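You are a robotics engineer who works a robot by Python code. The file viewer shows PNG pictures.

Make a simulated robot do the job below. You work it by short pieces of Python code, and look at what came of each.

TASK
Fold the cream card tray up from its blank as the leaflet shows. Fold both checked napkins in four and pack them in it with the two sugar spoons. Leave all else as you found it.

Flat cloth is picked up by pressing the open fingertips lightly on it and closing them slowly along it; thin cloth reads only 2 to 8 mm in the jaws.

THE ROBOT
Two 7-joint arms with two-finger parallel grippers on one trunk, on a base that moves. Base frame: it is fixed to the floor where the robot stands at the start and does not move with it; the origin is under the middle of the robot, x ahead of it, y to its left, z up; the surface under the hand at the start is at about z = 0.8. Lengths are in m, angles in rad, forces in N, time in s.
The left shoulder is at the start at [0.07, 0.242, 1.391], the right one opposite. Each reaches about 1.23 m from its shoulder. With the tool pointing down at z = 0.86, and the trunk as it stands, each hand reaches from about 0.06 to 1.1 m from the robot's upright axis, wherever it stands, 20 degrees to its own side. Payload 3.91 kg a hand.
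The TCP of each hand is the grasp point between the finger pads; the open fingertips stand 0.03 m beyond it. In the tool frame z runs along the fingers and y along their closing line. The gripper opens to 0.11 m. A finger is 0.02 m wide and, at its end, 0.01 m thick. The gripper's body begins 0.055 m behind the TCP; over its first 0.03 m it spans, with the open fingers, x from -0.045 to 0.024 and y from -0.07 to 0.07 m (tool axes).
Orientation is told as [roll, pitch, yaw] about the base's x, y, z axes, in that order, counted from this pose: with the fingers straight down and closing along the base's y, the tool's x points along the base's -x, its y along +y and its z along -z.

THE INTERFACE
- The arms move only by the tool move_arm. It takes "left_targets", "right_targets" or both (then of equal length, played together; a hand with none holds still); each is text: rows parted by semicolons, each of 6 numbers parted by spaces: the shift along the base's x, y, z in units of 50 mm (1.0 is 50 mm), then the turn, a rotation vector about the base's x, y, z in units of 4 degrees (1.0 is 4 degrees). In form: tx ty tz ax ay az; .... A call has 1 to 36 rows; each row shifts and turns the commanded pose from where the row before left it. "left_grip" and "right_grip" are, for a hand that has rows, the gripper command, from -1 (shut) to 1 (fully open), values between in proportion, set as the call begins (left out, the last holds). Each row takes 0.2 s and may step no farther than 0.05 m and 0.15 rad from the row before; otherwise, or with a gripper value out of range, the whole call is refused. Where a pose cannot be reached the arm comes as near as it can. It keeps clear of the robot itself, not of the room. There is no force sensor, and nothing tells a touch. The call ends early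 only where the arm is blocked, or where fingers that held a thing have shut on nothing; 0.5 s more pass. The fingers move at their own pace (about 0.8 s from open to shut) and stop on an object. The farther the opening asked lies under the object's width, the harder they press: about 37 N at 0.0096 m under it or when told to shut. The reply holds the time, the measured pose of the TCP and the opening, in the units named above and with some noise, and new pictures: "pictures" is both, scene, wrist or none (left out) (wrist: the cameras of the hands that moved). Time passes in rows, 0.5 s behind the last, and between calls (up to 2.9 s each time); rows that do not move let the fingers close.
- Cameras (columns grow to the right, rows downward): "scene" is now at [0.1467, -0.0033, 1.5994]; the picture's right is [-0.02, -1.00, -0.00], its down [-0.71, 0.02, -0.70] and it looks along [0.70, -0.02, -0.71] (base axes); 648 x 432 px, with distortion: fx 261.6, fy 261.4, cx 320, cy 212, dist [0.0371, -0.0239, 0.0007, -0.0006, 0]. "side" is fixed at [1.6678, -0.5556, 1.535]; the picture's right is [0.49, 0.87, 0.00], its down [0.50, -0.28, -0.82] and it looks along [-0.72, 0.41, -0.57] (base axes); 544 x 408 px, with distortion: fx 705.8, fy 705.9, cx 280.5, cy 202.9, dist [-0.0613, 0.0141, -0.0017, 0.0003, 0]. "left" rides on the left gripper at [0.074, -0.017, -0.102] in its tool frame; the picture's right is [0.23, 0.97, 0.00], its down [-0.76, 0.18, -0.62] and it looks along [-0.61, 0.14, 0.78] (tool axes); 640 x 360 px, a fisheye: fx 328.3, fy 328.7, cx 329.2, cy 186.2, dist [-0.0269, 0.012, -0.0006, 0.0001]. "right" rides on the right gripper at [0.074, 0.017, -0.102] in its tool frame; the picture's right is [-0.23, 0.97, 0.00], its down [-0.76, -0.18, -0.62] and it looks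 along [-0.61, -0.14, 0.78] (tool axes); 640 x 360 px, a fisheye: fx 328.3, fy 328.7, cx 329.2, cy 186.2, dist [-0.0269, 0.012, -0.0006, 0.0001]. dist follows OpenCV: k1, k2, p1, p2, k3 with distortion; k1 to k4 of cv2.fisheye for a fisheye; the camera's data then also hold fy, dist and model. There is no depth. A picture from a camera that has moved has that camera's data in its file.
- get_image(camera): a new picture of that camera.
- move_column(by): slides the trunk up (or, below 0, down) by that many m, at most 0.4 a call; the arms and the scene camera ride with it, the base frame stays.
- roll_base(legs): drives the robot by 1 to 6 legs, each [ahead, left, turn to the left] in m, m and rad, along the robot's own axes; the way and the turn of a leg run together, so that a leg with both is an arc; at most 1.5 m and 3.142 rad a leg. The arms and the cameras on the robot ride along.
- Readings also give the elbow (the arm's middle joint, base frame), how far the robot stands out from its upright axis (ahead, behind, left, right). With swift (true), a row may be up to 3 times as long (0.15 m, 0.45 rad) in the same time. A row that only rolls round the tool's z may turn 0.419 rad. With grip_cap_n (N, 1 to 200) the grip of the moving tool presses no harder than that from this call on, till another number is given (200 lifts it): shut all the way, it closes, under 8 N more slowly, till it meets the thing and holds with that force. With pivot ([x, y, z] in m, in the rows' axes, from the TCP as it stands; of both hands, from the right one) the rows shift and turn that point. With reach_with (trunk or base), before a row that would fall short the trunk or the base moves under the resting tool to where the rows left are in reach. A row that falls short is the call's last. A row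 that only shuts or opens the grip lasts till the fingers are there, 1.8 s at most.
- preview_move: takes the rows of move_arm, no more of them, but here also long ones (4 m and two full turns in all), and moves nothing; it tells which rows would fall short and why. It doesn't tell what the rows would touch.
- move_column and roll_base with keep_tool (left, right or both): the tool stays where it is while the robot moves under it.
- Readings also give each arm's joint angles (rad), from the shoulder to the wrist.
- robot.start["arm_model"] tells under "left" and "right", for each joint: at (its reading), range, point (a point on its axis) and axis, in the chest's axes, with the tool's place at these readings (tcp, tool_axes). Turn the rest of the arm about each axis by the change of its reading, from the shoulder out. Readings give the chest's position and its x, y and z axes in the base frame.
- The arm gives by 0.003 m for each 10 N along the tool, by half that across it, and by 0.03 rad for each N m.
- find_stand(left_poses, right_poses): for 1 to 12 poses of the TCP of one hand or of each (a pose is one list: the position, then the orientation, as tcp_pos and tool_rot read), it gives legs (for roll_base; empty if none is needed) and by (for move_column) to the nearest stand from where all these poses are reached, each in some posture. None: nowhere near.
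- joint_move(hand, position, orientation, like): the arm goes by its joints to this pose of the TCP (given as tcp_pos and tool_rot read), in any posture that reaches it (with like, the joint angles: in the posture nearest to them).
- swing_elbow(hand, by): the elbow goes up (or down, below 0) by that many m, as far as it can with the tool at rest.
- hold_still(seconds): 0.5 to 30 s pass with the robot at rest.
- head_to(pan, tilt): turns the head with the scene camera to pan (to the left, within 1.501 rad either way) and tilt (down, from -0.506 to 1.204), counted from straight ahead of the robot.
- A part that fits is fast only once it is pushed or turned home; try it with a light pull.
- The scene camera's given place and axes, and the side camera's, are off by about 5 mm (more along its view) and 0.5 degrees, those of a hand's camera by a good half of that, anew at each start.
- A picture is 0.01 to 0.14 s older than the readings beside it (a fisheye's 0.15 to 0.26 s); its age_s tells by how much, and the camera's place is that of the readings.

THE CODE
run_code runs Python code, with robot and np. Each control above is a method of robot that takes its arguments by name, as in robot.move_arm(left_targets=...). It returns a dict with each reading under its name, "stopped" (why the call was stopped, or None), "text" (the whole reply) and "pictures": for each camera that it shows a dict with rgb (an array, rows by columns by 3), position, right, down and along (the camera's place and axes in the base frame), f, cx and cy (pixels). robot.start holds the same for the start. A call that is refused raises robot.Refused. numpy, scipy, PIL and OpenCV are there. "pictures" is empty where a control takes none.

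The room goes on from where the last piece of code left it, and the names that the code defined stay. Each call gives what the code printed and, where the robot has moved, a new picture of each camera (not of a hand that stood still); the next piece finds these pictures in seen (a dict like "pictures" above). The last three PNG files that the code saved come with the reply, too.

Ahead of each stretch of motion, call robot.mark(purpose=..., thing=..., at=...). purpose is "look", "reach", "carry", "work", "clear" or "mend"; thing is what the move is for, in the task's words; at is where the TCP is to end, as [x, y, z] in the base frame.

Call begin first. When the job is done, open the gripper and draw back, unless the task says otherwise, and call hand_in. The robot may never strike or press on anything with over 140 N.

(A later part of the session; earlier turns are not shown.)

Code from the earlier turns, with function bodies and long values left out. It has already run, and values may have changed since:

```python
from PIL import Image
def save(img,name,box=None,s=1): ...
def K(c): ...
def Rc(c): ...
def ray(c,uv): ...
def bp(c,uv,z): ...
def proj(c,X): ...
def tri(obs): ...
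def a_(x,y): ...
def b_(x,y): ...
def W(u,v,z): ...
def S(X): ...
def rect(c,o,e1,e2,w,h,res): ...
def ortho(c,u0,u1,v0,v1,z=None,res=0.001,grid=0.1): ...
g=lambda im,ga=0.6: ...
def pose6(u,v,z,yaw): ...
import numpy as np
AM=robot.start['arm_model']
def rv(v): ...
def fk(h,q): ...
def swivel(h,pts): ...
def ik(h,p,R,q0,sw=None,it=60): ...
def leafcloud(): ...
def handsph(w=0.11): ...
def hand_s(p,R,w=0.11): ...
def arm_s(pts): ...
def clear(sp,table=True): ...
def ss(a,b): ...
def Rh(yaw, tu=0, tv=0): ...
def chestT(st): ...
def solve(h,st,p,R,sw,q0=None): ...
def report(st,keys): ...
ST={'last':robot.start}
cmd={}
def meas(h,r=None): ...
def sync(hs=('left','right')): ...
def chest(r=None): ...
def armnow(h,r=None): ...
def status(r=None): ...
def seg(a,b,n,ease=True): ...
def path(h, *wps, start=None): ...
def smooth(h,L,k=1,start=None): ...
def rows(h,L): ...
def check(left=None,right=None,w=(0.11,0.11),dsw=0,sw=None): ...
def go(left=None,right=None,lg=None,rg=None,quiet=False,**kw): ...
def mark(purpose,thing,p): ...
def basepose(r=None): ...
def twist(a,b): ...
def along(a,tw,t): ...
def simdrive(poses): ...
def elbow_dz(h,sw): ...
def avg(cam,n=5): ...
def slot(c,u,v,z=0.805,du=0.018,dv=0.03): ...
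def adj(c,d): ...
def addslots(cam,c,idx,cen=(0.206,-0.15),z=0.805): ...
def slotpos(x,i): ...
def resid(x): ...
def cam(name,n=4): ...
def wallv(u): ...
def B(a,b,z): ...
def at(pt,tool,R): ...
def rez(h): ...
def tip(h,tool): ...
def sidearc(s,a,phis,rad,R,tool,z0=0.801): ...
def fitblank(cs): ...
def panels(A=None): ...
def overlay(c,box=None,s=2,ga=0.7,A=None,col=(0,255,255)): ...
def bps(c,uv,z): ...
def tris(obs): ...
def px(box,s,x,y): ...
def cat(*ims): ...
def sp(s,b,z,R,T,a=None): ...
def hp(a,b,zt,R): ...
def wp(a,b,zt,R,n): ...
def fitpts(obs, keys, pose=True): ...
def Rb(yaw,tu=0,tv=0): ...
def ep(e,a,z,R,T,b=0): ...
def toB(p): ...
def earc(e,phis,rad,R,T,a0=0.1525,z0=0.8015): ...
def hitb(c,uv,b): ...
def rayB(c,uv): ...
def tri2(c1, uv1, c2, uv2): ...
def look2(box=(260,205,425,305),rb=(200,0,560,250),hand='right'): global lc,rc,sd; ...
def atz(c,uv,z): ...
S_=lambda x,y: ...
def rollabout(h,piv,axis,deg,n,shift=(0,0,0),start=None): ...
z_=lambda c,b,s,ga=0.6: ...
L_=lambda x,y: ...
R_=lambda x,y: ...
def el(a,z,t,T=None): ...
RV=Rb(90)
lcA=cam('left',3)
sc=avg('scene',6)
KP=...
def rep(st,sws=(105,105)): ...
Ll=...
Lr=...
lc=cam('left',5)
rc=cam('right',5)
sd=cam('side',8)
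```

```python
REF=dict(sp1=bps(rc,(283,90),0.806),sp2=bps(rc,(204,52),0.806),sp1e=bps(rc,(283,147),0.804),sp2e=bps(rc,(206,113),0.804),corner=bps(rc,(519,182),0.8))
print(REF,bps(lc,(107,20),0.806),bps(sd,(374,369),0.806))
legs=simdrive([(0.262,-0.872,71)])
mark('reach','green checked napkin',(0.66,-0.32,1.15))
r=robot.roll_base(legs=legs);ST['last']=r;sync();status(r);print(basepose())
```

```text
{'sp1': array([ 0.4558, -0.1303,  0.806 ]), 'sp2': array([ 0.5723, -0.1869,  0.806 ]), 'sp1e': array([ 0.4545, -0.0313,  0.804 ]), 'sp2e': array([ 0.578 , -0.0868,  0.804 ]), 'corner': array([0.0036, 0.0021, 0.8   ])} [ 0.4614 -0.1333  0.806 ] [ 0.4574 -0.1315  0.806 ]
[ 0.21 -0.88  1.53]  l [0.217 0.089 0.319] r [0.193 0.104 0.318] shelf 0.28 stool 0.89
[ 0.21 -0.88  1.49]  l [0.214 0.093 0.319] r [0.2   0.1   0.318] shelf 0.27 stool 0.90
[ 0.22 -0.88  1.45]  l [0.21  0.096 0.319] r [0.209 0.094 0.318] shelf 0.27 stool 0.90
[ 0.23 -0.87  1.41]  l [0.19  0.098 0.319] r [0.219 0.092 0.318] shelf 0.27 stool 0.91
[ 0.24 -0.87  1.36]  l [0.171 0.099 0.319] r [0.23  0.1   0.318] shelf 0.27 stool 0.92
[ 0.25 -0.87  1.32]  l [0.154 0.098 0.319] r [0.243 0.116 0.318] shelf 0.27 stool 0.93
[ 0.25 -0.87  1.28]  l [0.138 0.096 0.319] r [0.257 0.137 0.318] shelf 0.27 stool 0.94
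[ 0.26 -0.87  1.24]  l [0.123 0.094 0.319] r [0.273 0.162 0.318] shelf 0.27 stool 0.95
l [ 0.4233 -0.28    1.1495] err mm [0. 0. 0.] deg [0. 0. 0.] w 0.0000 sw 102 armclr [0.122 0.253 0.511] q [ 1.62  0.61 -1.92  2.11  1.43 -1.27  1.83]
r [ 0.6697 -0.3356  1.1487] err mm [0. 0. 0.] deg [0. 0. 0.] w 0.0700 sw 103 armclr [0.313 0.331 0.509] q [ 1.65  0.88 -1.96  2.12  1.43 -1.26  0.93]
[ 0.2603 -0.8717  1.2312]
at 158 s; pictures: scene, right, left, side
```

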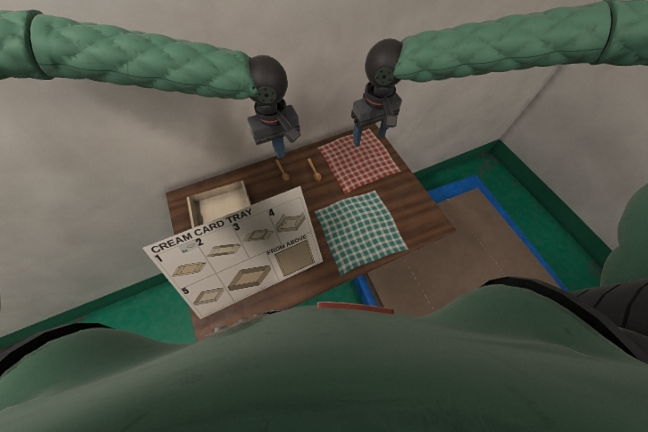

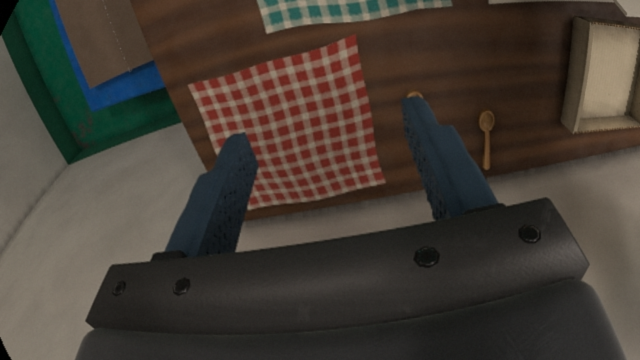

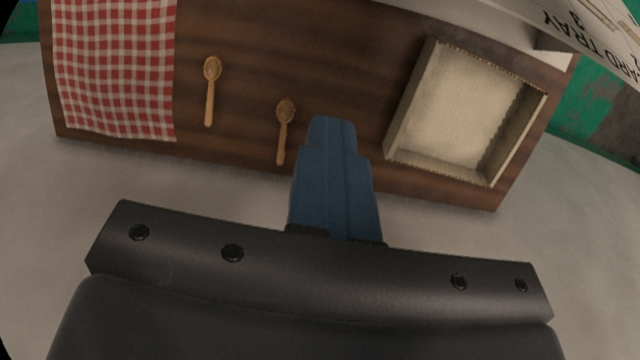

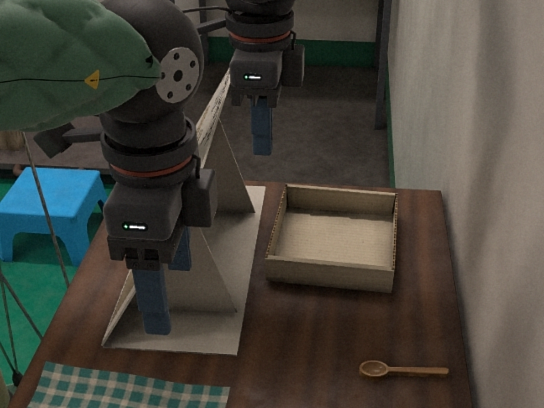

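```python
lc=cam('left',5);rc=cam('right',5);sc=cam('scene',10);sd=cam('side',4)
print(bps(lc,(285,111),0.806),bps(lc,(212,68),0.806),bps(lc,(497,211),0.8),bps(rc,(487,121),0.806))
save(cat(ortho(rc,0.42,0.96,-0.42,0.0,z=0.801,res=0.0008,grid=0.05),ortho(sc,0.42,0.96,-0.64,0.0,z=0.801,res=0.0008,grid=0.05)),'a.png')
```

```text
[ 0.4595 -0.1329  0.806 ] [ 0.5769 -0.1862  0.806 ] [ 0.0043 -0.004   0.8   ] [ 0.4546 -0.1282  0.806 ]
at 158 s; pictures: a.png
```

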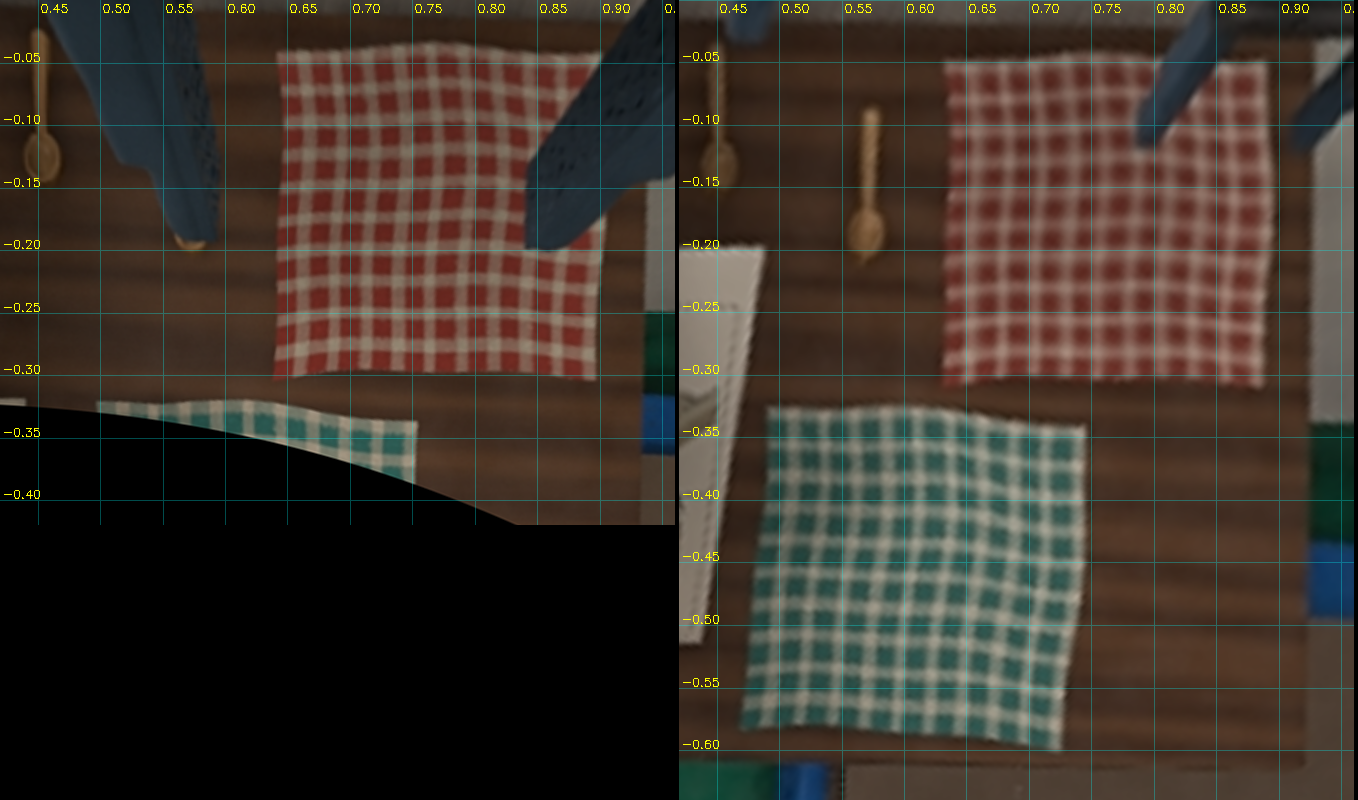

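```python
RG=Rh(85.3)
gb=np.array([0.6245,-0.342,0]);gf=np.array([0.6065,-0.56,0])
Ll=smooth('left',path('left',((0.50,-0.46,1.15),Rh(87),5),((0.585,-0.555,1.09),RG,4),(gf+[0,0,0.91],RG,6)),2)
Lr=smooth('right',path('right',((0.66,-0.31,1.02),Rh(87),5),(gb+[0,0,0.93],RG,6),(gb+[0,0,0.91],RG,4)),2)
check(Ll,Lr,w=(0.045,0.045))
print(robot.preview_move(left_targets=rows('left',Ll),right_targets=rows('right',Lr))['text'])
```

```text
l arm w/l/t [0.109 0.104 0.272] hand [0.261 0.051 0.079] ikerr 0.0000 jmargin 0.31 (j4)
r arm w/l/t [0.282 0.163 0.272] hand [0.255 0.114 0.079] ikerr 0.0001 jmargin 0.45 (j4)
hand-hand 0.067
every row is in reach
at 158 s; pictures: scene, side
```

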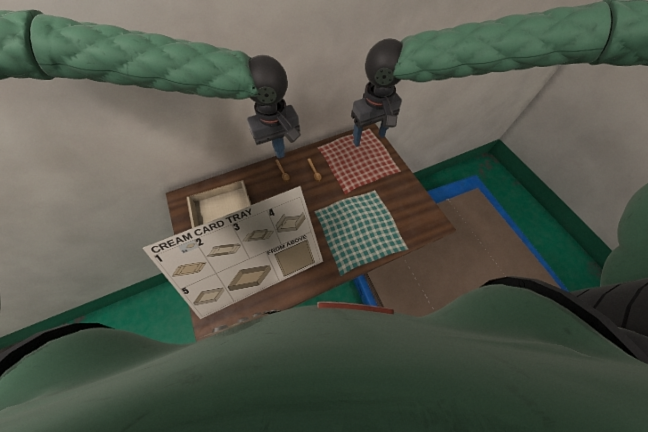

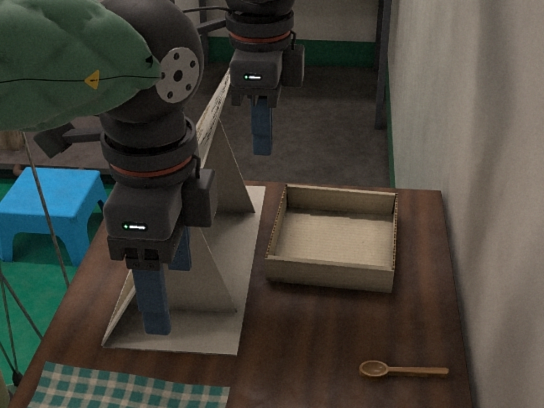

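```python
mark('reach','green checked napkin',gf+[0,0,0.91])
go(Ll,Lr,lg=0.045,rg=0.045)
lc=cam('left',4);rc=cam('right',4)
save(cat(ortho(lc,0.45,0.78,-0.62,-0.40,z=0.801,res=0.0005,grid=0.02),ortho(rc,0.46,0.79,-0.44,-0.28,z=0.801,res=0.0005,grid=0.02)),'a.png')
```

```text
l [ 0.6048 -0.5593  0.9093] err mm [-1.7  0.7 -0.7] deg [-0.2 -0.1  0.2] w 0.0448 sw 95 armclr [0.18  0.09  0.273] q [ 1.26 -0.   -2.09  1.87  1.08 -1.2   2.31]
r [ 0.623  -0.3417  0.91  ] err mm [-1.5  0.3  0. ] deg [0. 0. 0.] w 0.0460 sw 107 armclr [0.312 0.161 0.28 ] q [ 1.34  0.7  -2.07  1.91  1.13 -1.04  1.11]
at 162 s; pictures: scene, right, left, side, a.png
```

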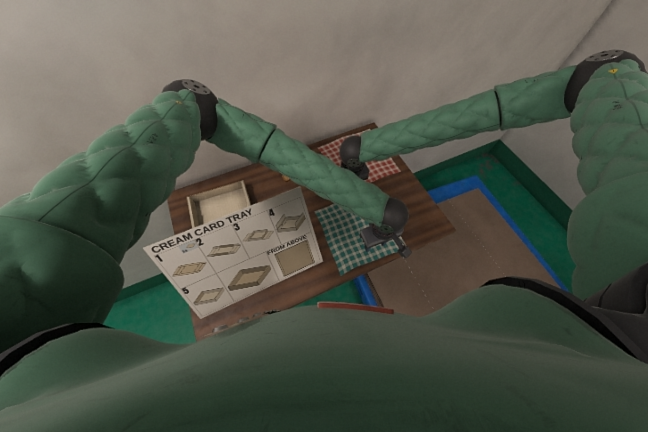

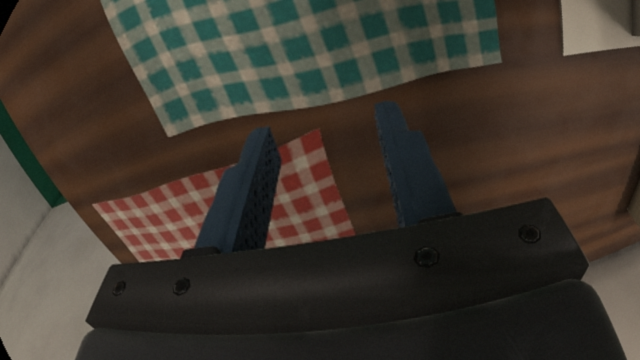

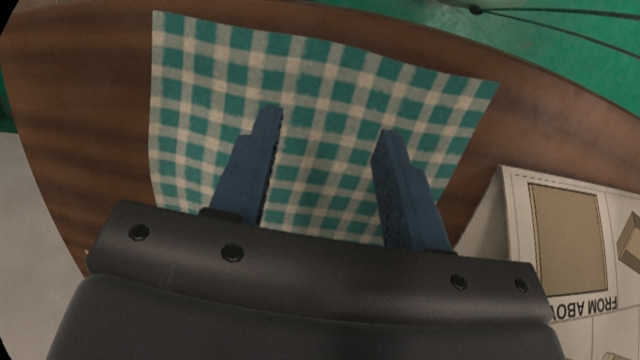

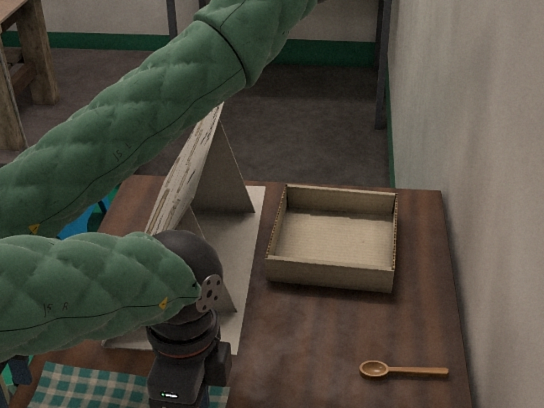

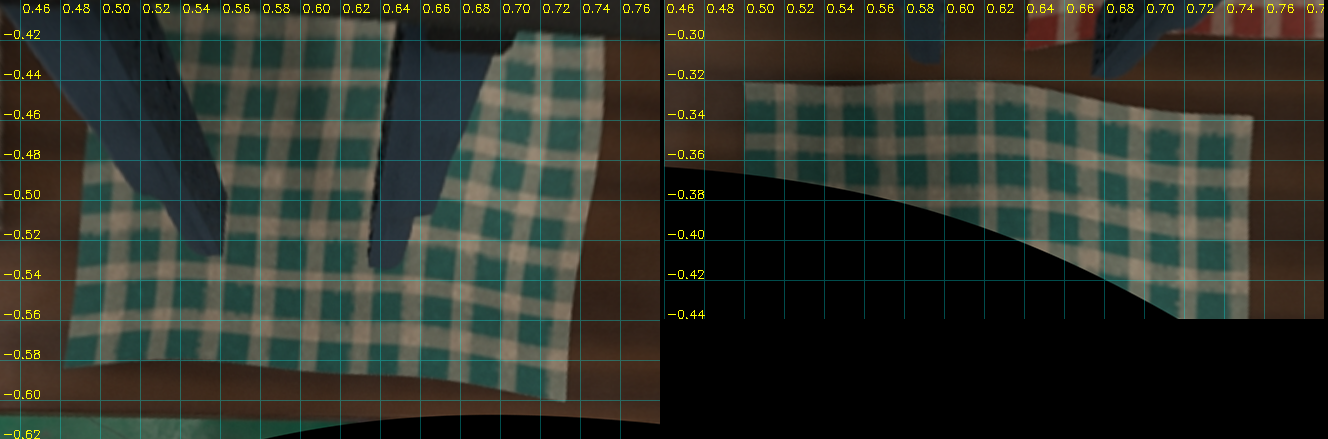

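```python
rez('left');rez('right')
gb=np.array([0.6255,-0.341,0]);gf=np.array([0.6095,-0.566,0])
Ll=path('left',(gf+[0,0,0.842],RG,4,True),(gf+[0,0,0.8298],RG,4));Lr=path('right',(gb+[0,0,0.842],RG,4,True),(gb+[0,0,0.8303],RG,4))
mark('reach','green checked napkin',Ll[-1][0])
go(Ll,Lr)
print(tip('left',(0,0,0.03)),tip('right',(0,0,0.03)))
```

```text
l [ 0.6098 -0.5663  0.8312] err mm [ 0.3 -0.3  1.4] deg [-0.2 -0.1  0.2] w 0.0448 sw 94 armclr [0.206 0.045 0.196] q [ 1.16 -0.03 -2.15  1.74  1.02 -1.14  2.28]
r [ 0.6254 -0.3408  0.8317] err mm [-0.1  0.2  1.4] deg [0.1 0.1 0. ] w 0.0432 sw 108 armclr [0.311 0.154 0.203] q [ 1.25  0.66 -2.08  1.78  1.08 -0.97  1.09]
[ 0.6098 -0.5664  0.8012] [ 0.6253 -0.3407  0.8017]
at 164 s; pictures: scene, right, left, side
```

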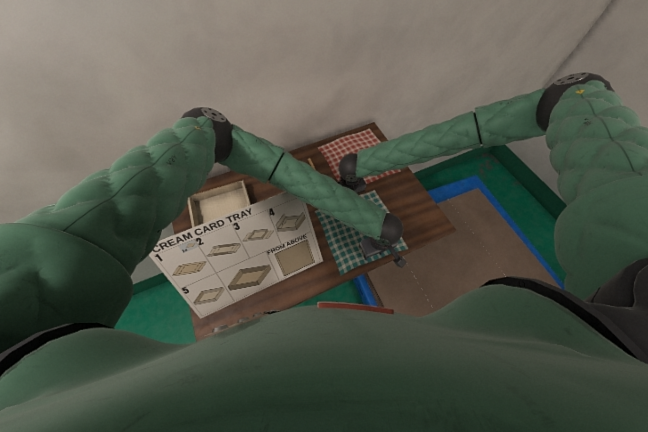

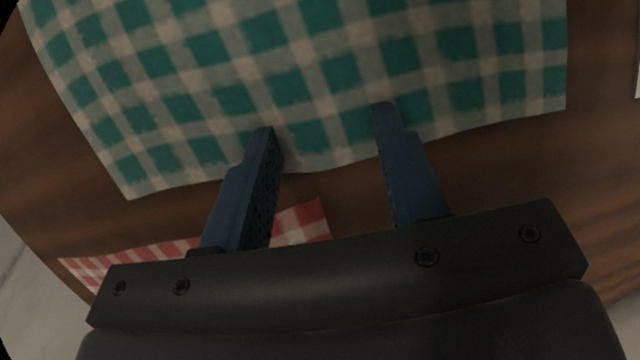

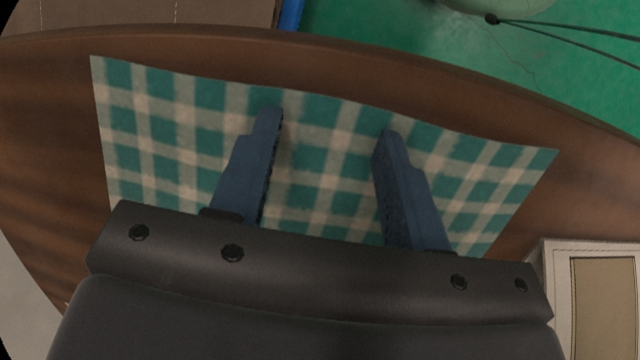

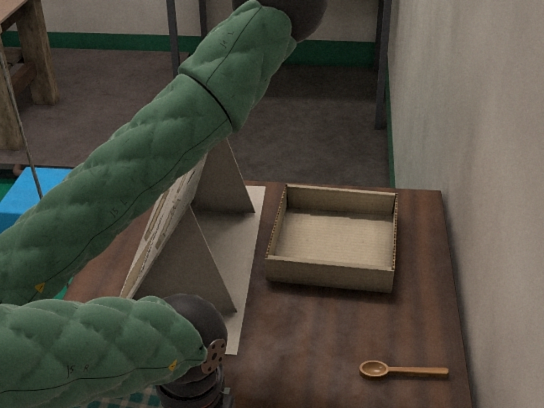

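```python
mark('work','green checked napkin',cmd['left'][0])
go([cmd['left']]*7,[cmd['right']]*7,lg=0.0,rg=0.0,grip_cap_n=7)
```

```text
l [ 0.6096 -0.5662  0.8313] err mm [ 0.1 -0.2  1.5] deg [-0.2  0.   0.2] w 0.0022 sw 94 armclr [0.206 0.045 0.196] q [ 1.17 -0.04 -2.15  1.74  1.02 -1.13  2.28]
r [ 0.6253 -0.3408  0.8318] err mm [-0.2  0.2  1.5] deg [-0.2  0.1  0.1] w 0.0020 sw 107 armclr [0.31  0.154 0.204] q [ 1.25  0.66 -2.08  1.78  1.09 -0.97  1.09]
at 168 s; pictures: scene, right, left, side
```

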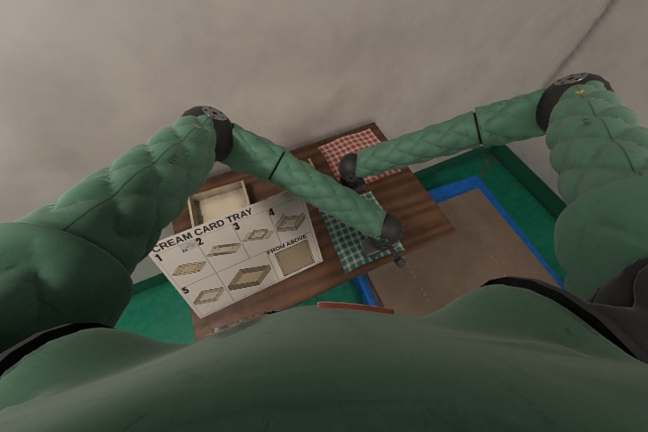

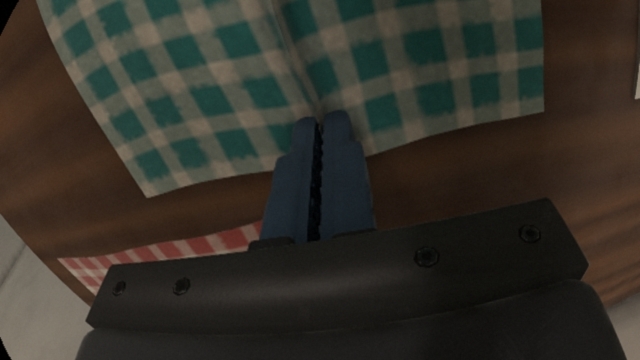

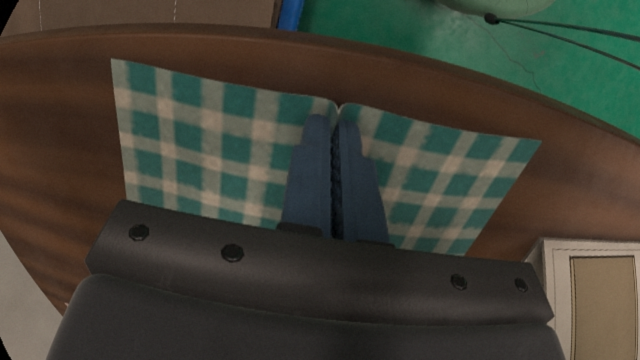

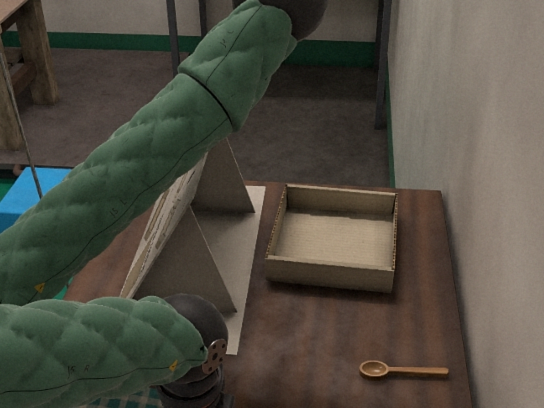

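```python
def pair(cs,yaws,d,Rs):
    # centre points (fingertip level), line yaw, separation; left hand is at -d/2 along the line
    Ll=[];Lr=[]
    for c,y,(Rl,Rr) in zip(cs,yaws,Rs):
        e=np.array([np.cos(np.radians(y)),np.sin(np.radians(y)),0])
        Ll.append((np.array(c)-e*d/2-Rl@[0,0,0.03],Rl));Lr.append((np.array(c)+e*d/2-Rr@[0,0,0.03],Rr))
    return Ll,Lr
def poly(pts,ns,k=1):
    pts=[np.array(p,float) for p in pts];out=[pts[0]]
    for a,b,n in zip(pts[:-1],pts[1:],ns): out+=[a+(b-a)*i/n for i in range(1,n+1)]
    out=np.array(out)
    for i in range(k): out[1:-1]=0.25*out[:-2]+0.5*out[1:-1]+0.25*out[2:]
    return out[1:]
c0=(gb+gf)/2;dG=np.linalg.norm(gb-gf);y0=np.degrees(np.arctan2(*(gb-gf)[[1,0]]))
Q=poly([[c0[0],c0[1],0.801,y0],[c0[0]+0.005,c0[1],0.89,y0],[c0[0]+0.05,-0.455,0.935,87],[0.825,-0.455,0.93,90]],[6,4,8],2)
Ll,Lr=pair(Q[:,:3],Q[:,3],dG+0.001,[(Rh(y),Rh(y)) for y in Q[:,3]])
check(Ll,Lr,w=(0.01,0.01))
Q2=poly([[0.825,-0.455,0.93,0],[0.805,-0.455,0.905,4],[0.70,-0.455,0.809,25]],[2,9],1)
Ll2,Lr2=pair(Q2[:,:3],[90]*len(Q2),dG+0.001,[(Rh(90,-t),Rh(90,-t)) for t in Q2[:,3]])
check(Ll2,Lr2,w=(0.01,0.01))
print(robot.preview_move(left_targets=rows('left',Ll+Ll2),right_targets=rows('right',Lr+Lr2))['text'])
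```

```text
l arm w/l/t [0.185 0.049 0.206] hand [0.506 0.137 0.015] ikerr 0.0000 jmargin 0.07 (j2)
r arm w/l/t [0.304 0.158 0.211] hand [0.28  0.122 0.015] ikerr 0.0000 jmargin 0.49 (j3)
hand-hand 0.050
l arm w/l/t [0.21  0.035 0.18 ] hand [0.507 0.162 0.003] ikerr 0.0000 jmargin 0.10 (j2)
r arm w/l/t [0.305 0.14  0.184] hand [0.28  0.119 0.003] ikerr 0.0000 jmargin 0.48 (j3)
hand-hand 0.055
every row is in reach
at 168 s; pictures: scene, side
```

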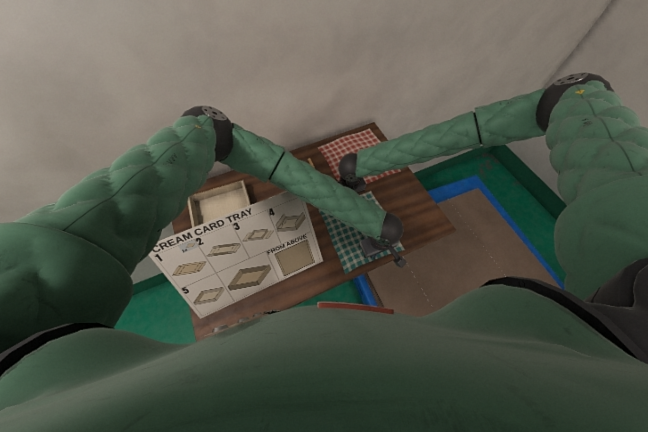

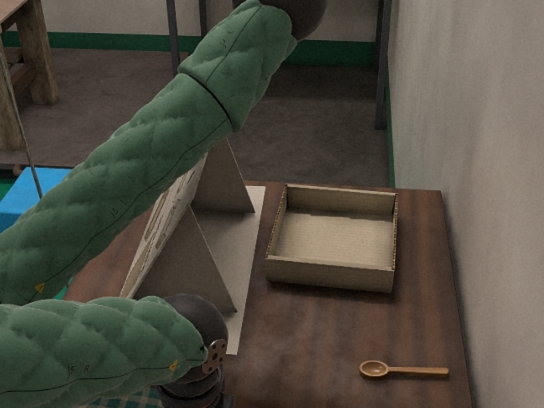

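```python
mark('work','green checked napkin',Ll[-1][0])
go(Ll,Lr,lg=0.0,rg=0.0,grip_cap_n=15)
sc=cam('scene',4);save(z_(sc,(300,150,470,300),4,0.7),'a.png')
```

```text
l [ 0.8259 -0.5686  0.9602] err mm [ 0.9 -0.3  0.2] deg [ 0.2 -0.1 -0.1] w 0.0020 sw 91 armclr [0.266 0.165 0.322] q [ 1.25 -0.31 -1.94  1.42  1.29 -1.27  2.17]
r [ 0.8265 -0.3417  0.96  ] err mm [ 1.5  0.  -0. ] deg [-0.   0.1  0. ] w 0.0020 sw 111 armclr [0.318 0.362 0.33 ] q [ 1.46  0.96 -2.07  1.82  1.32 -1.02  0.61]
at 173 s; pictures: scene, right, left, side, a.png
```

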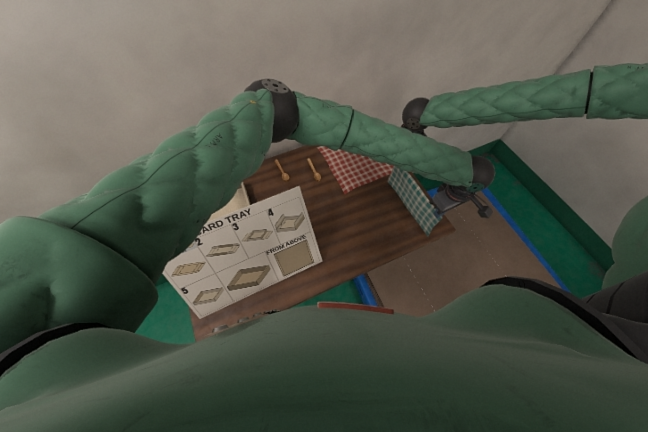

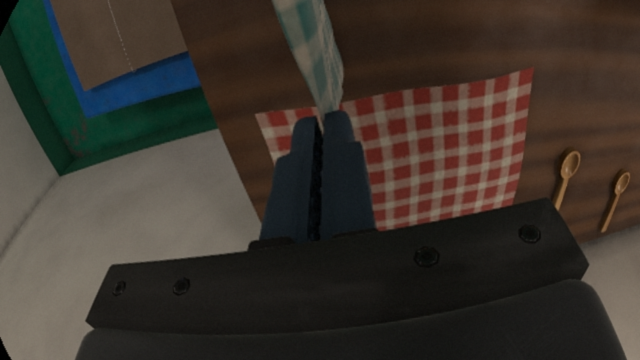

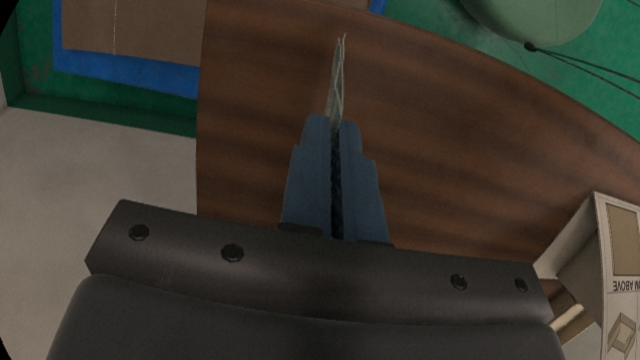

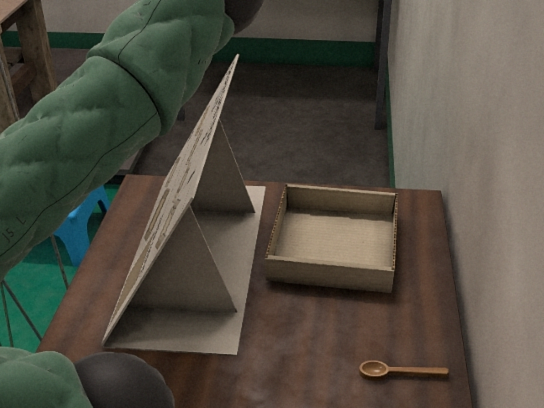

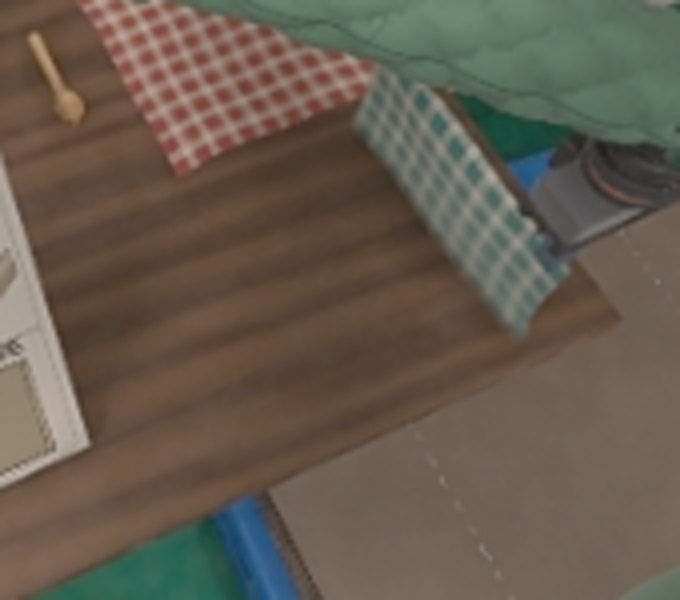

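```python
mark('work','green checked napkin',Ll2[-1][0])
go(Ll2,Lr2)
sc=cam('scene',4);save(z_(sc,(300,150,470,300),4,0.7),'a.png')
```

```text
l [ 0.6874 -0.5688  0.8367] err mm [ 0.1 -0.5  0.5] deg [-0.2  0.1  0.3] w 0.0020 sw 87 armclr [0.218 0.025 0.182] q [ 1.08  0.01 -2.08  1.72  0.59 -0.91  2.5 ]
r [ 0.6875 -0.3415  0.8362] err mm [0.1 0.2 0. ] deg [ 0.1 -0.1 -0.2] w 0.0020 sw 112 armclr [0.31  0.136 0.191] q [ 1.3   0.59 -2.19  1.77  0.89 -1.3   1.18]
at 175 s; pictures: scene, right, left, side, a.png
```

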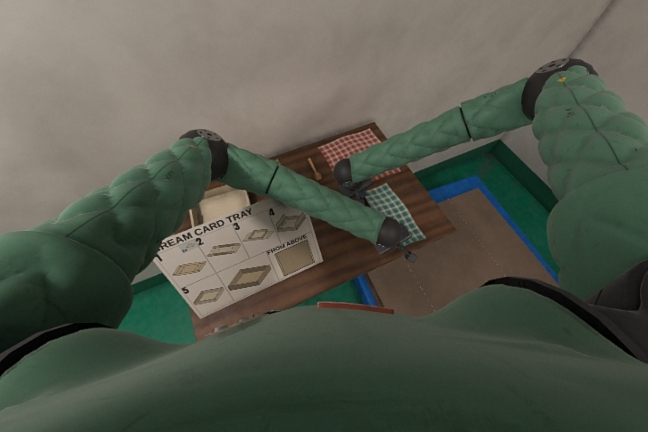

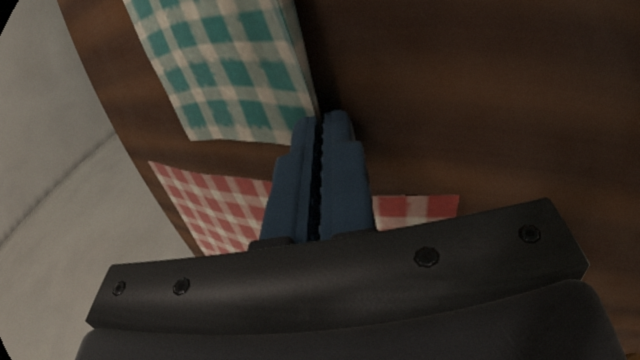

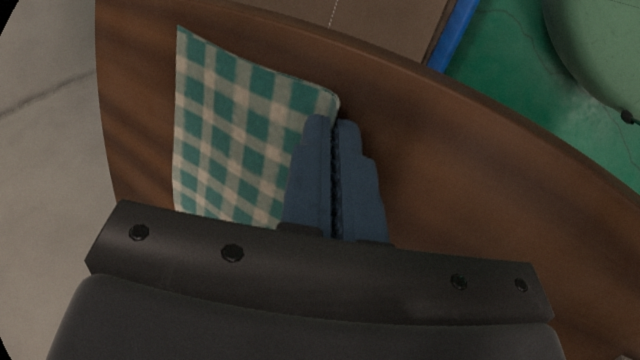

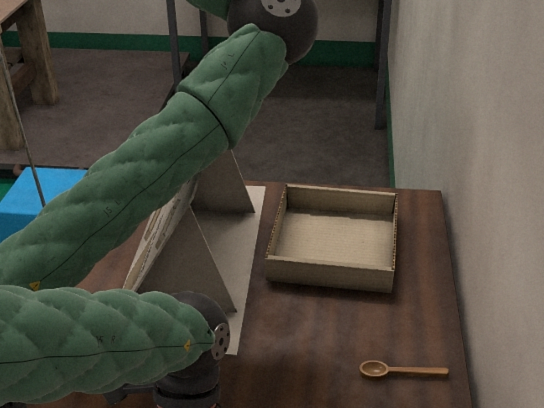

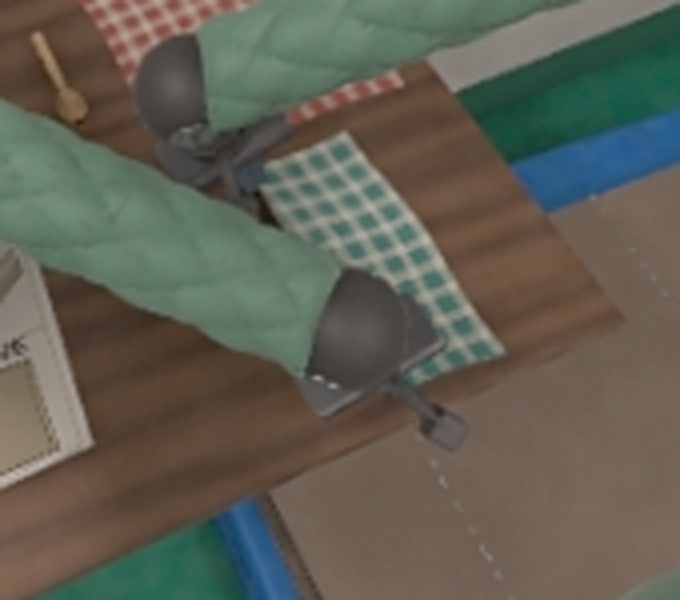

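```python
import inspect
status()
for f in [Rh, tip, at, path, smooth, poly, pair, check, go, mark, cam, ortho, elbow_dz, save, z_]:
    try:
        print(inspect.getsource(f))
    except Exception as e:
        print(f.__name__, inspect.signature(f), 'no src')
```

```text
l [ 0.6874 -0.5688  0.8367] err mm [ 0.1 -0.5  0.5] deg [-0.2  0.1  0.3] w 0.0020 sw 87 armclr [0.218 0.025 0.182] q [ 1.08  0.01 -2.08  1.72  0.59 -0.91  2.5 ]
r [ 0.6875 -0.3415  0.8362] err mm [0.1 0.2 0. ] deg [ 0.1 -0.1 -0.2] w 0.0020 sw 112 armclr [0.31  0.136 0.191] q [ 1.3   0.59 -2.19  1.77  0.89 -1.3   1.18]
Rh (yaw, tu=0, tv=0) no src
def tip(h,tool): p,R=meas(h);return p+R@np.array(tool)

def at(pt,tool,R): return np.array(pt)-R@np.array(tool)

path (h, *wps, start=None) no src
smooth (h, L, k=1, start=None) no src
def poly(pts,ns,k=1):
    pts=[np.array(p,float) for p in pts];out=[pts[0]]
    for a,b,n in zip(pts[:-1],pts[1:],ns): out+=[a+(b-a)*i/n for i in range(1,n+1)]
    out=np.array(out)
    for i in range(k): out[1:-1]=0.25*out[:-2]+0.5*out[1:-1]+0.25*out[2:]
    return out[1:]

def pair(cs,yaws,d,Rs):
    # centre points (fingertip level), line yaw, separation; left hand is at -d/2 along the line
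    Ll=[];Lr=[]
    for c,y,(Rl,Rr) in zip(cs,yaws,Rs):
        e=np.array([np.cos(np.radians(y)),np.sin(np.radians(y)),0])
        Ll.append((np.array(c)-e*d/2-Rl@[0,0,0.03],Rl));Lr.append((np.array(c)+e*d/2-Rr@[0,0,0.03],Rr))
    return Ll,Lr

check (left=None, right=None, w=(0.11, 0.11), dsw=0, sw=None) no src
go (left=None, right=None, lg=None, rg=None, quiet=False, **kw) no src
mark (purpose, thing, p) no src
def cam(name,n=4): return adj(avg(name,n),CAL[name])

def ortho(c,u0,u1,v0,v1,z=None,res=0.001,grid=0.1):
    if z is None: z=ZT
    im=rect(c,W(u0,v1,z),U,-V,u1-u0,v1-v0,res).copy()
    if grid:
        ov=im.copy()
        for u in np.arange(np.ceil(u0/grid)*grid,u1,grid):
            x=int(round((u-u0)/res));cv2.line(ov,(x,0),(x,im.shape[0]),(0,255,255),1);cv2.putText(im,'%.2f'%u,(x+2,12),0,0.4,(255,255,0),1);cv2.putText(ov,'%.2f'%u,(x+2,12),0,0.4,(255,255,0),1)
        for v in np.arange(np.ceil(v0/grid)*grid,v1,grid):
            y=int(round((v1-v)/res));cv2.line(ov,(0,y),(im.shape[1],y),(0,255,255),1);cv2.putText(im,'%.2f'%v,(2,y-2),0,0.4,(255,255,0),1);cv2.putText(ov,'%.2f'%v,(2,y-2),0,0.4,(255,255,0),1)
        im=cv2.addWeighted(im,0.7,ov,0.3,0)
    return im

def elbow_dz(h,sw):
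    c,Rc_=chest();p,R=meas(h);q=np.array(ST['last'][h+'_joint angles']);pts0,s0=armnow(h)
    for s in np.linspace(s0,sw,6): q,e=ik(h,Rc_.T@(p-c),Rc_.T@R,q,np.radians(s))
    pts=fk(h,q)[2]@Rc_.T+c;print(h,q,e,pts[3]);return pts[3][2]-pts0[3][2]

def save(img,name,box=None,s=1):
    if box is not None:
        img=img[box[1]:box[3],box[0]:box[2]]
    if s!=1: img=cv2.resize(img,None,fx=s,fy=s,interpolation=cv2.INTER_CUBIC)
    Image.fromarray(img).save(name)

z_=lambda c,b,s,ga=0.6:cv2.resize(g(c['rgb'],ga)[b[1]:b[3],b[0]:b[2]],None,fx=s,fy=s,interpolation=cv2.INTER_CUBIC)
at 175 s; pictures: none, as the robot has not moved
```

```python
cs=cam('scene');cd=cam('side');cl=cam('left');cr=cam('right')
save(cat([z_(cs,(0,0,648,432),1.5,0.8)]),'a.png') if False else None
Image.fromarray(z_(cs,(150,80,560,400),2.4,0.8)).save('a.png')
Image.fromarray(z_(cd,(0,0,544,408),2,0.8)).save('b.png')
Image.fromarray(np.vstack([cl['rgb'],cr['rgb']])).save('c.png')
print(cmd)
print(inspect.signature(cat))
```

```text
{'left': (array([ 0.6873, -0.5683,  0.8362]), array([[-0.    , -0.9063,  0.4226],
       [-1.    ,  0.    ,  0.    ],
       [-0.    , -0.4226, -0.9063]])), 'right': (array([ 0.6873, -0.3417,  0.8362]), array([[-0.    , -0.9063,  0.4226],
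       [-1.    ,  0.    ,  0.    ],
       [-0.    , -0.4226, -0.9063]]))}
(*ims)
at 175 s; pictures: a.png, b.png, c.png
```

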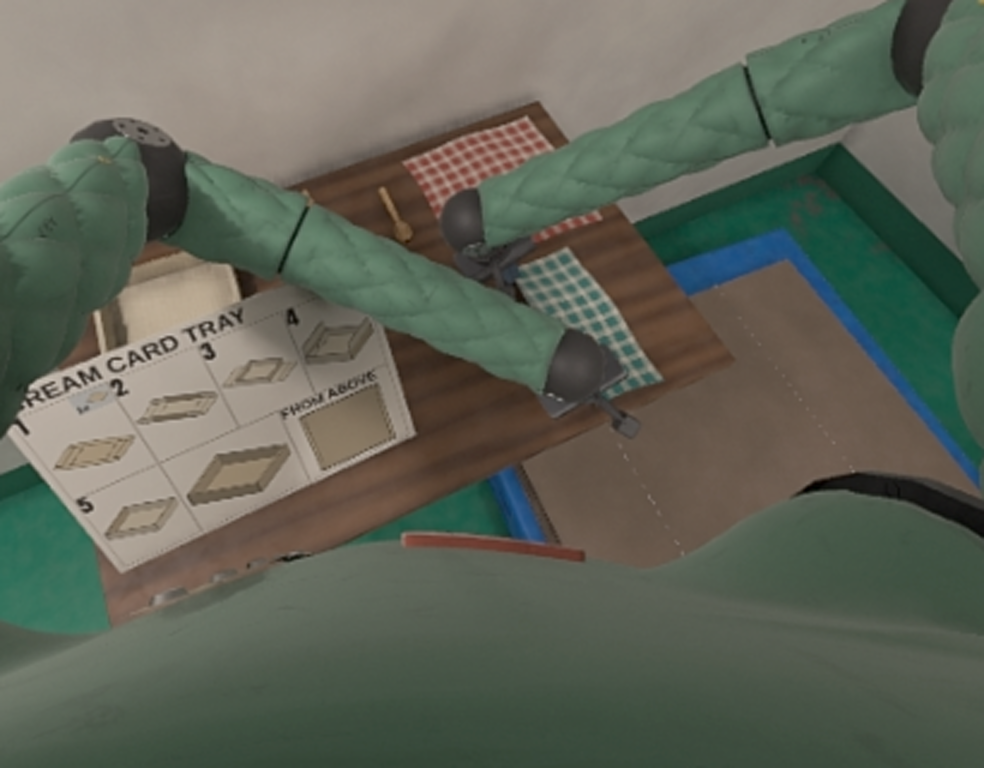

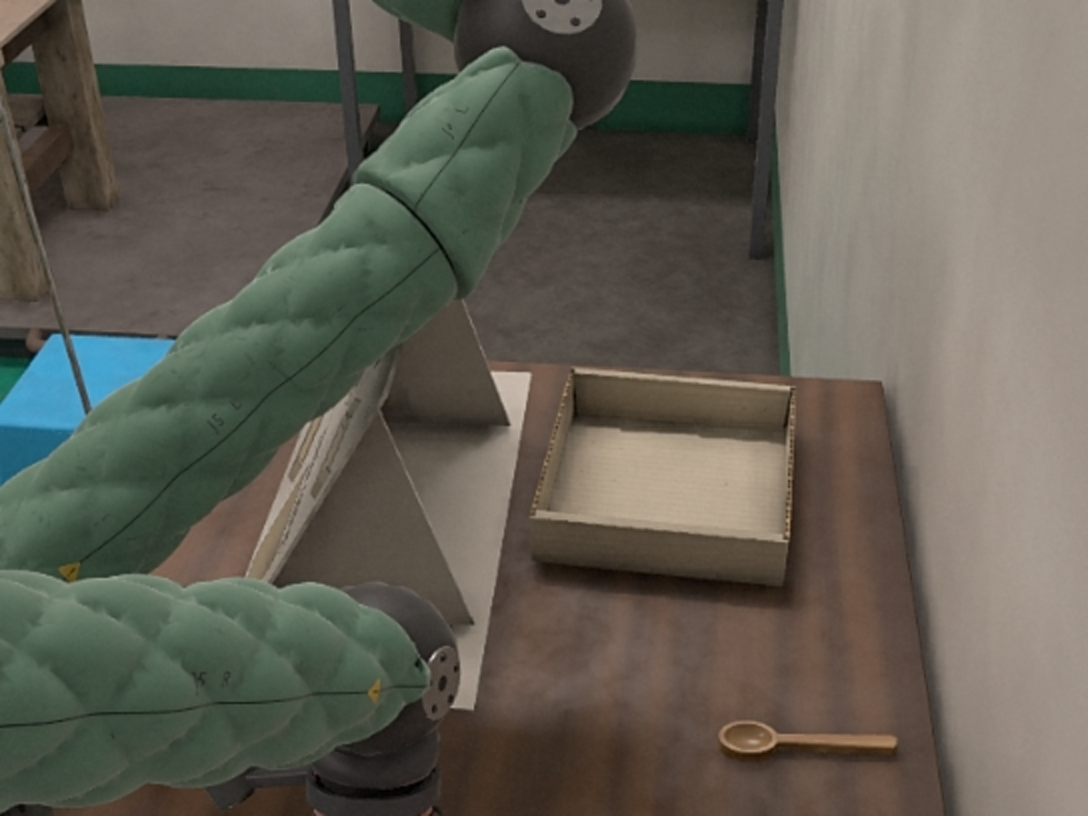

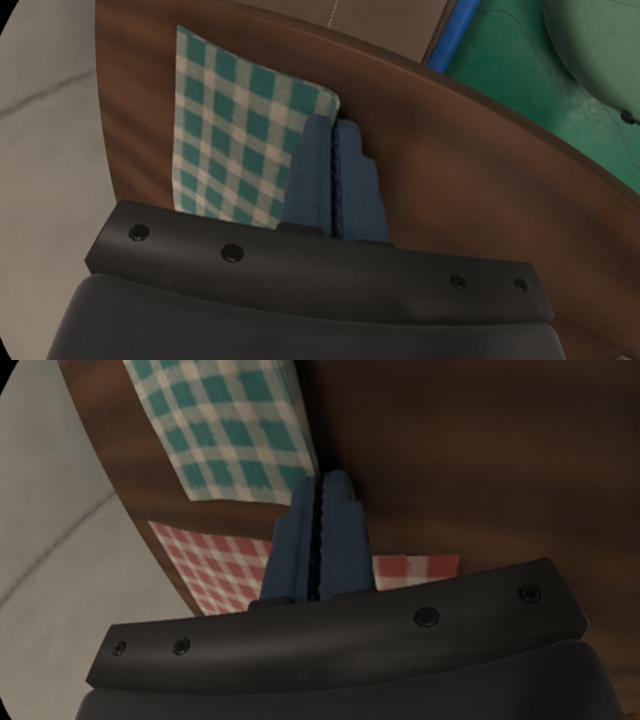

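```python
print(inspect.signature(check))
RL2=Rh(0,-10);RR2=Rh(180,10)
pl,Rl=cmd['left'];pr,Rr=cmd['right']
def back(h,d): p,R=cmd[h];return p-R[:,2]*d
Ll=path('left',(pl+[-0.004,0,0.004],Rl,3),(pl+[-0.022,0,0.028],Rl,2),(np.array([0.655,-0.53,0.905]),Rh(50,-18),5),(np.array([0.675,-0.46,0.905]),RL2,7))
Lr=path('right',(pr+[-0.004,0,0.004],Rr,3),(pr+[-0.022,0,0.028],Rr,2),(np.array([0.76,-0.345,0.905]),Rh(125,-5),5),(np.array([0.815,-0.45,0.905]),RR2,7))
Ll=smooth('left',Ll,1);Lr=smooth('right',Lr,1)
print(check(Ll,Lr,w=(0.03,0.03)))
for k in robot.start['arm_model']['left']:
    print(k, robot.start['arm_model']['left'][k] if k!='joints' else [j['range'] for j in robot.start['arm_model']['left'][k]])
```

```text
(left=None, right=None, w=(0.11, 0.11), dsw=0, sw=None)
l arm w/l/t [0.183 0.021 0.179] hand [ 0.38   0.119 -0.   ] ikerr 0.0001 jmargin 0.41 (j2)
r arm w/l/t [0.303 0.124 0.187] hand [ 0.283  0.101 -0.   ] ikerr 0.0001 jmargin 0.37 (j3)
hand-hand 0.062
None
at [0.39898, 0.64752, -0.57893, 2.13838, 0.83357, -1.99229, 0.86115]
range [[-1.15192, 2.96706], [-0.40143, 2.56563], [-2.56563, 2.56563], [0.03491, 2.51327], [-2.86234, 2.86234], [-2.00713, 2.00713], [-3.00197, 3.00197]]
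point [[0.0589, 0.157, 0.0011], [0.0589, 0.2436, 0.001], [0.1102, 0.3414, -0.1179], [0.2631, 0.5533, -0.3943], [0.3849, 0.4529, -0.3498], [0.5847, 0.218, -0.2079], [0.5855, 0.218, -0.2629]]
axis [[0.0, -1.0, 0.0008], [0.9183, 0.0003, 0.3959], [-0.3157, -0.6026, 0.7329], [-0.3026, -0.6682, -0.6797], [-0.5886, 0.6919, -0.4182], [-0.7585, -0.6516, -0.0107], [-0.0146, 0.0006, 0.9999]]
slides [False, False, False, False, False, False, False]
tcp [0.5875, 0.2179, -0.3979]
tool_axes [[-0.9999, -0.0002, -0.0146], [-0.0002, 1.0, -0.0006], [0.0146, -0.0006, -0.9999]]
at 175 s; pictures: none, as the robot has not moved
```

```python
for s in (95,105,115):
    print(s,elbow_dz('left',s))
print(armnow('left')[0].round(3))
print(armnow('right')[0].round(3))
# rough path on to the tray
cs_=poly([(0.747,-0.455,0.90),(0.747,-0.455,0.80),(0.747,-0.455,0.97),(0.66,-0.22,0.98),(0.187,-0.24,0.98),(0.187,-0.25,0.92),(0.187,-0.13,0.815)],[3,4,6,12,2,4],1)
A,Bq=pair(cs_,[0]*len(cs_),0.10,[(RL2,RR2)]*len(cs_))
for s in (75,87,100,110):
    print(s);check(Ll+A,Lr+Bq,w=(0.045,0.045),dsw=0,sw={'left':s,'right':110}) if False else None
try:
    check(Ll+A,Lr+Bq,w=(0.045,0.045))
    check(Ll+A,Lr+Bq,w=(0.045,0.045),dsw=-15)
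    check(Ll+A,Lr+Bq,w=(0.045,0.045),dsw=15)
except Exception as e: print(e)
```

```text
left [ 1.1619 -0.0466 -2.1746  1.7051  0.6132 -0.8296  2.5978] 3.936898881003459e-07 [ 0.2746 -0.2828  1.2503]
95 0.038724191739861524
left [ 1.2621 -0.1241 -2.2865  1.7051  0.6122 -0.7512  2.7545] 2.000445754751004e-06 [ 0.3164 -0.282   1.2985]
105 0.08700086260766926
left [ 1.3542 -0.212  -2.3915  1.7051  0.5914 -0.6739  2.9261] 6.778893403082669e-06 [ 0.3593 -0.2922  1.3447]
115 0.13313477151960051
[[ 0.142 -0.751  1.484]
 [ 0.06  -0.722  1.485]
 [ 0.107 -0.587  1.408]
 [ 0.243 -0.291  1.212]
 [ 0.369 -0.363  1.135]
 [ 0.604 -0.575  1.014]
 [ 0.628 -0.575  0.964]]
[[ 0.436 -0.855  1.484]
 [ 0.518 -0.884  1.484]
 [ 0.646 -0.792  1.447]
 [ 0.924 -0.558  1.337]
 [ 0.839 -0.474  1.224]
 [ 0.604 -0.349  1.014]
 [ 0.627 -0.348  0.964]]
75
87
100
110
l arm w/l/t [0.105 0.008 0.179] hand [ 0.06   0.045 -0.003] ikerr 0.0001 jmargin 0.38 (j4)
r arm w/l/t [0.099 0.096 0.187] hand [ 0.057  0.045 -0.003] ikerr 0.0001 jmargin 0.28 (j2)
hand-hand 0.037
l arm w/l/t [ 0.109 -0.016  0.174] hand [ 0.06   0.045 -0.003] ikerr 0.0001 jmargin 0.38 (j4)
r arm w/l/t [0.101 0.076 0.182] hand [ 0.057  0.045 -0.003] ikerr 0.0000 jmargin 0.35 (j2)
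hand-hand 0.037
l arm w/l/t [0.101 0.045 0.184] hand [ 0.06   0.045 -0.003] ikerr 0.0000 jmargin 0.29 (j7)
r arm w/l/t [0.098 0.1   0.192] hand [ 0.057  0.045 -0.003] ikerr 0.0151 jmargin 0.00 (j3)
hand-hand 0.037
at 175 s; pictures: none, as the robot has not moved
```

```python
mark('clear','green checked napkin',(0.675,-0.46,0.905))
r=robot.swing_elbow(hand='left',by=0.085)
print(r['stopped']);ST['last']=r
status()
print(check(Ll,Lr,w=(0.03,0.03)))
```

```text
None
l [ 0.6879 -0.5688  0.8372] err mm [ 0.6 -0.6  1. ] deg [-0.2  0.1  0.3] w 0.0020 sw 105 armclr [0.208 0.062 0.189] q [ 1.27 -0.13 -2.29  1.72  0.59 -0.77  2.78]
r [ 0.6872 -0.3414  0.8364] err mm [-0.1  0.3  0.2] deg [ 0.1  0.  -0.1] w 0.0020 sw 112 armclr [0.31  0.135 0.191] q [ 1.3   0.58 -2.19  1.76  0.89 -1.3   1.18]
l arm w/l/t [0.168 0.058 0.185] hand [ 0.38   0.119 -0.   ] ikerr 0.0001 jmargin 0.24 (j7)
r arm w/l/t [0.303 0.124 0.187] hand [ 0.283  0.101 -0.   ] ikerr 0.0001 jmargin 0.37 (j3)
hand-hand 0.062
None
at 177 s; pictures: scene, side
```

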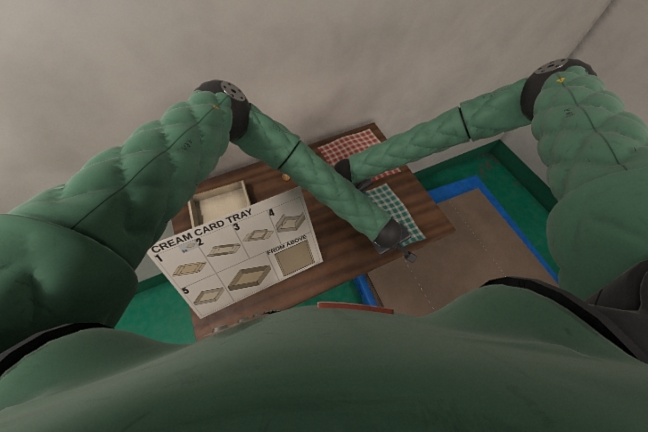

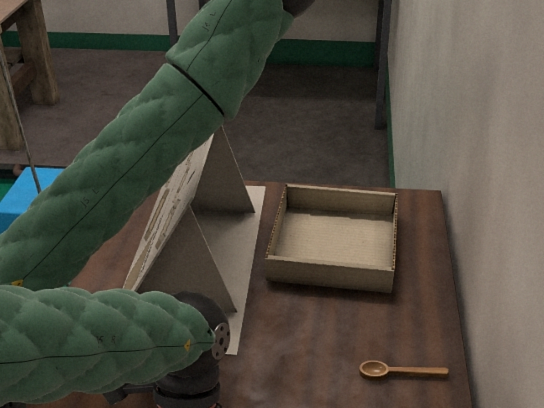

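```python
mark('clear','green checked napkin',(0.675,-0.46,0.905))
go(Ll,Lr,lg=0.018,rg=0.018)
cs=cam('scene');cl=cam('left');cr=cam('right')
a=ortho(cl,0.6,0.92,-0.64,-0.28,z=0.803,res=0.0007,grid=0.05);b=ortho(cr,0.6,0.92,-0.64,-0.28,z=0.803,res=0.0007,grid=0.05)
Image.fromarray(cat(g(a,0.7),g(b,0.7))).save('a.png')
```

```text
l [ 0.6757 -0.4597  0.9059] err mm [0.7 0.3 0.9] deg [-0.2  0.1 -0.1] w 0.0180 sw 113 armclr [0.172 0.108 0.274] q [ 1.45 -0.07 -2.23  1.71  1.17 -0.82  0.77]
r [ 0.8152 -0.45    0.9054] err mm [ 0.2 -0.   0.4] deg [-0.   0.2  0.1] w 0.0180 sw 116 armclr [0.423 0.389 0.274] q [ 1.4   1.09 -2.16  1.91  1.36 -0.82 -1.06]
at 181 s; pictures: scene, right, left, side, a.png
```

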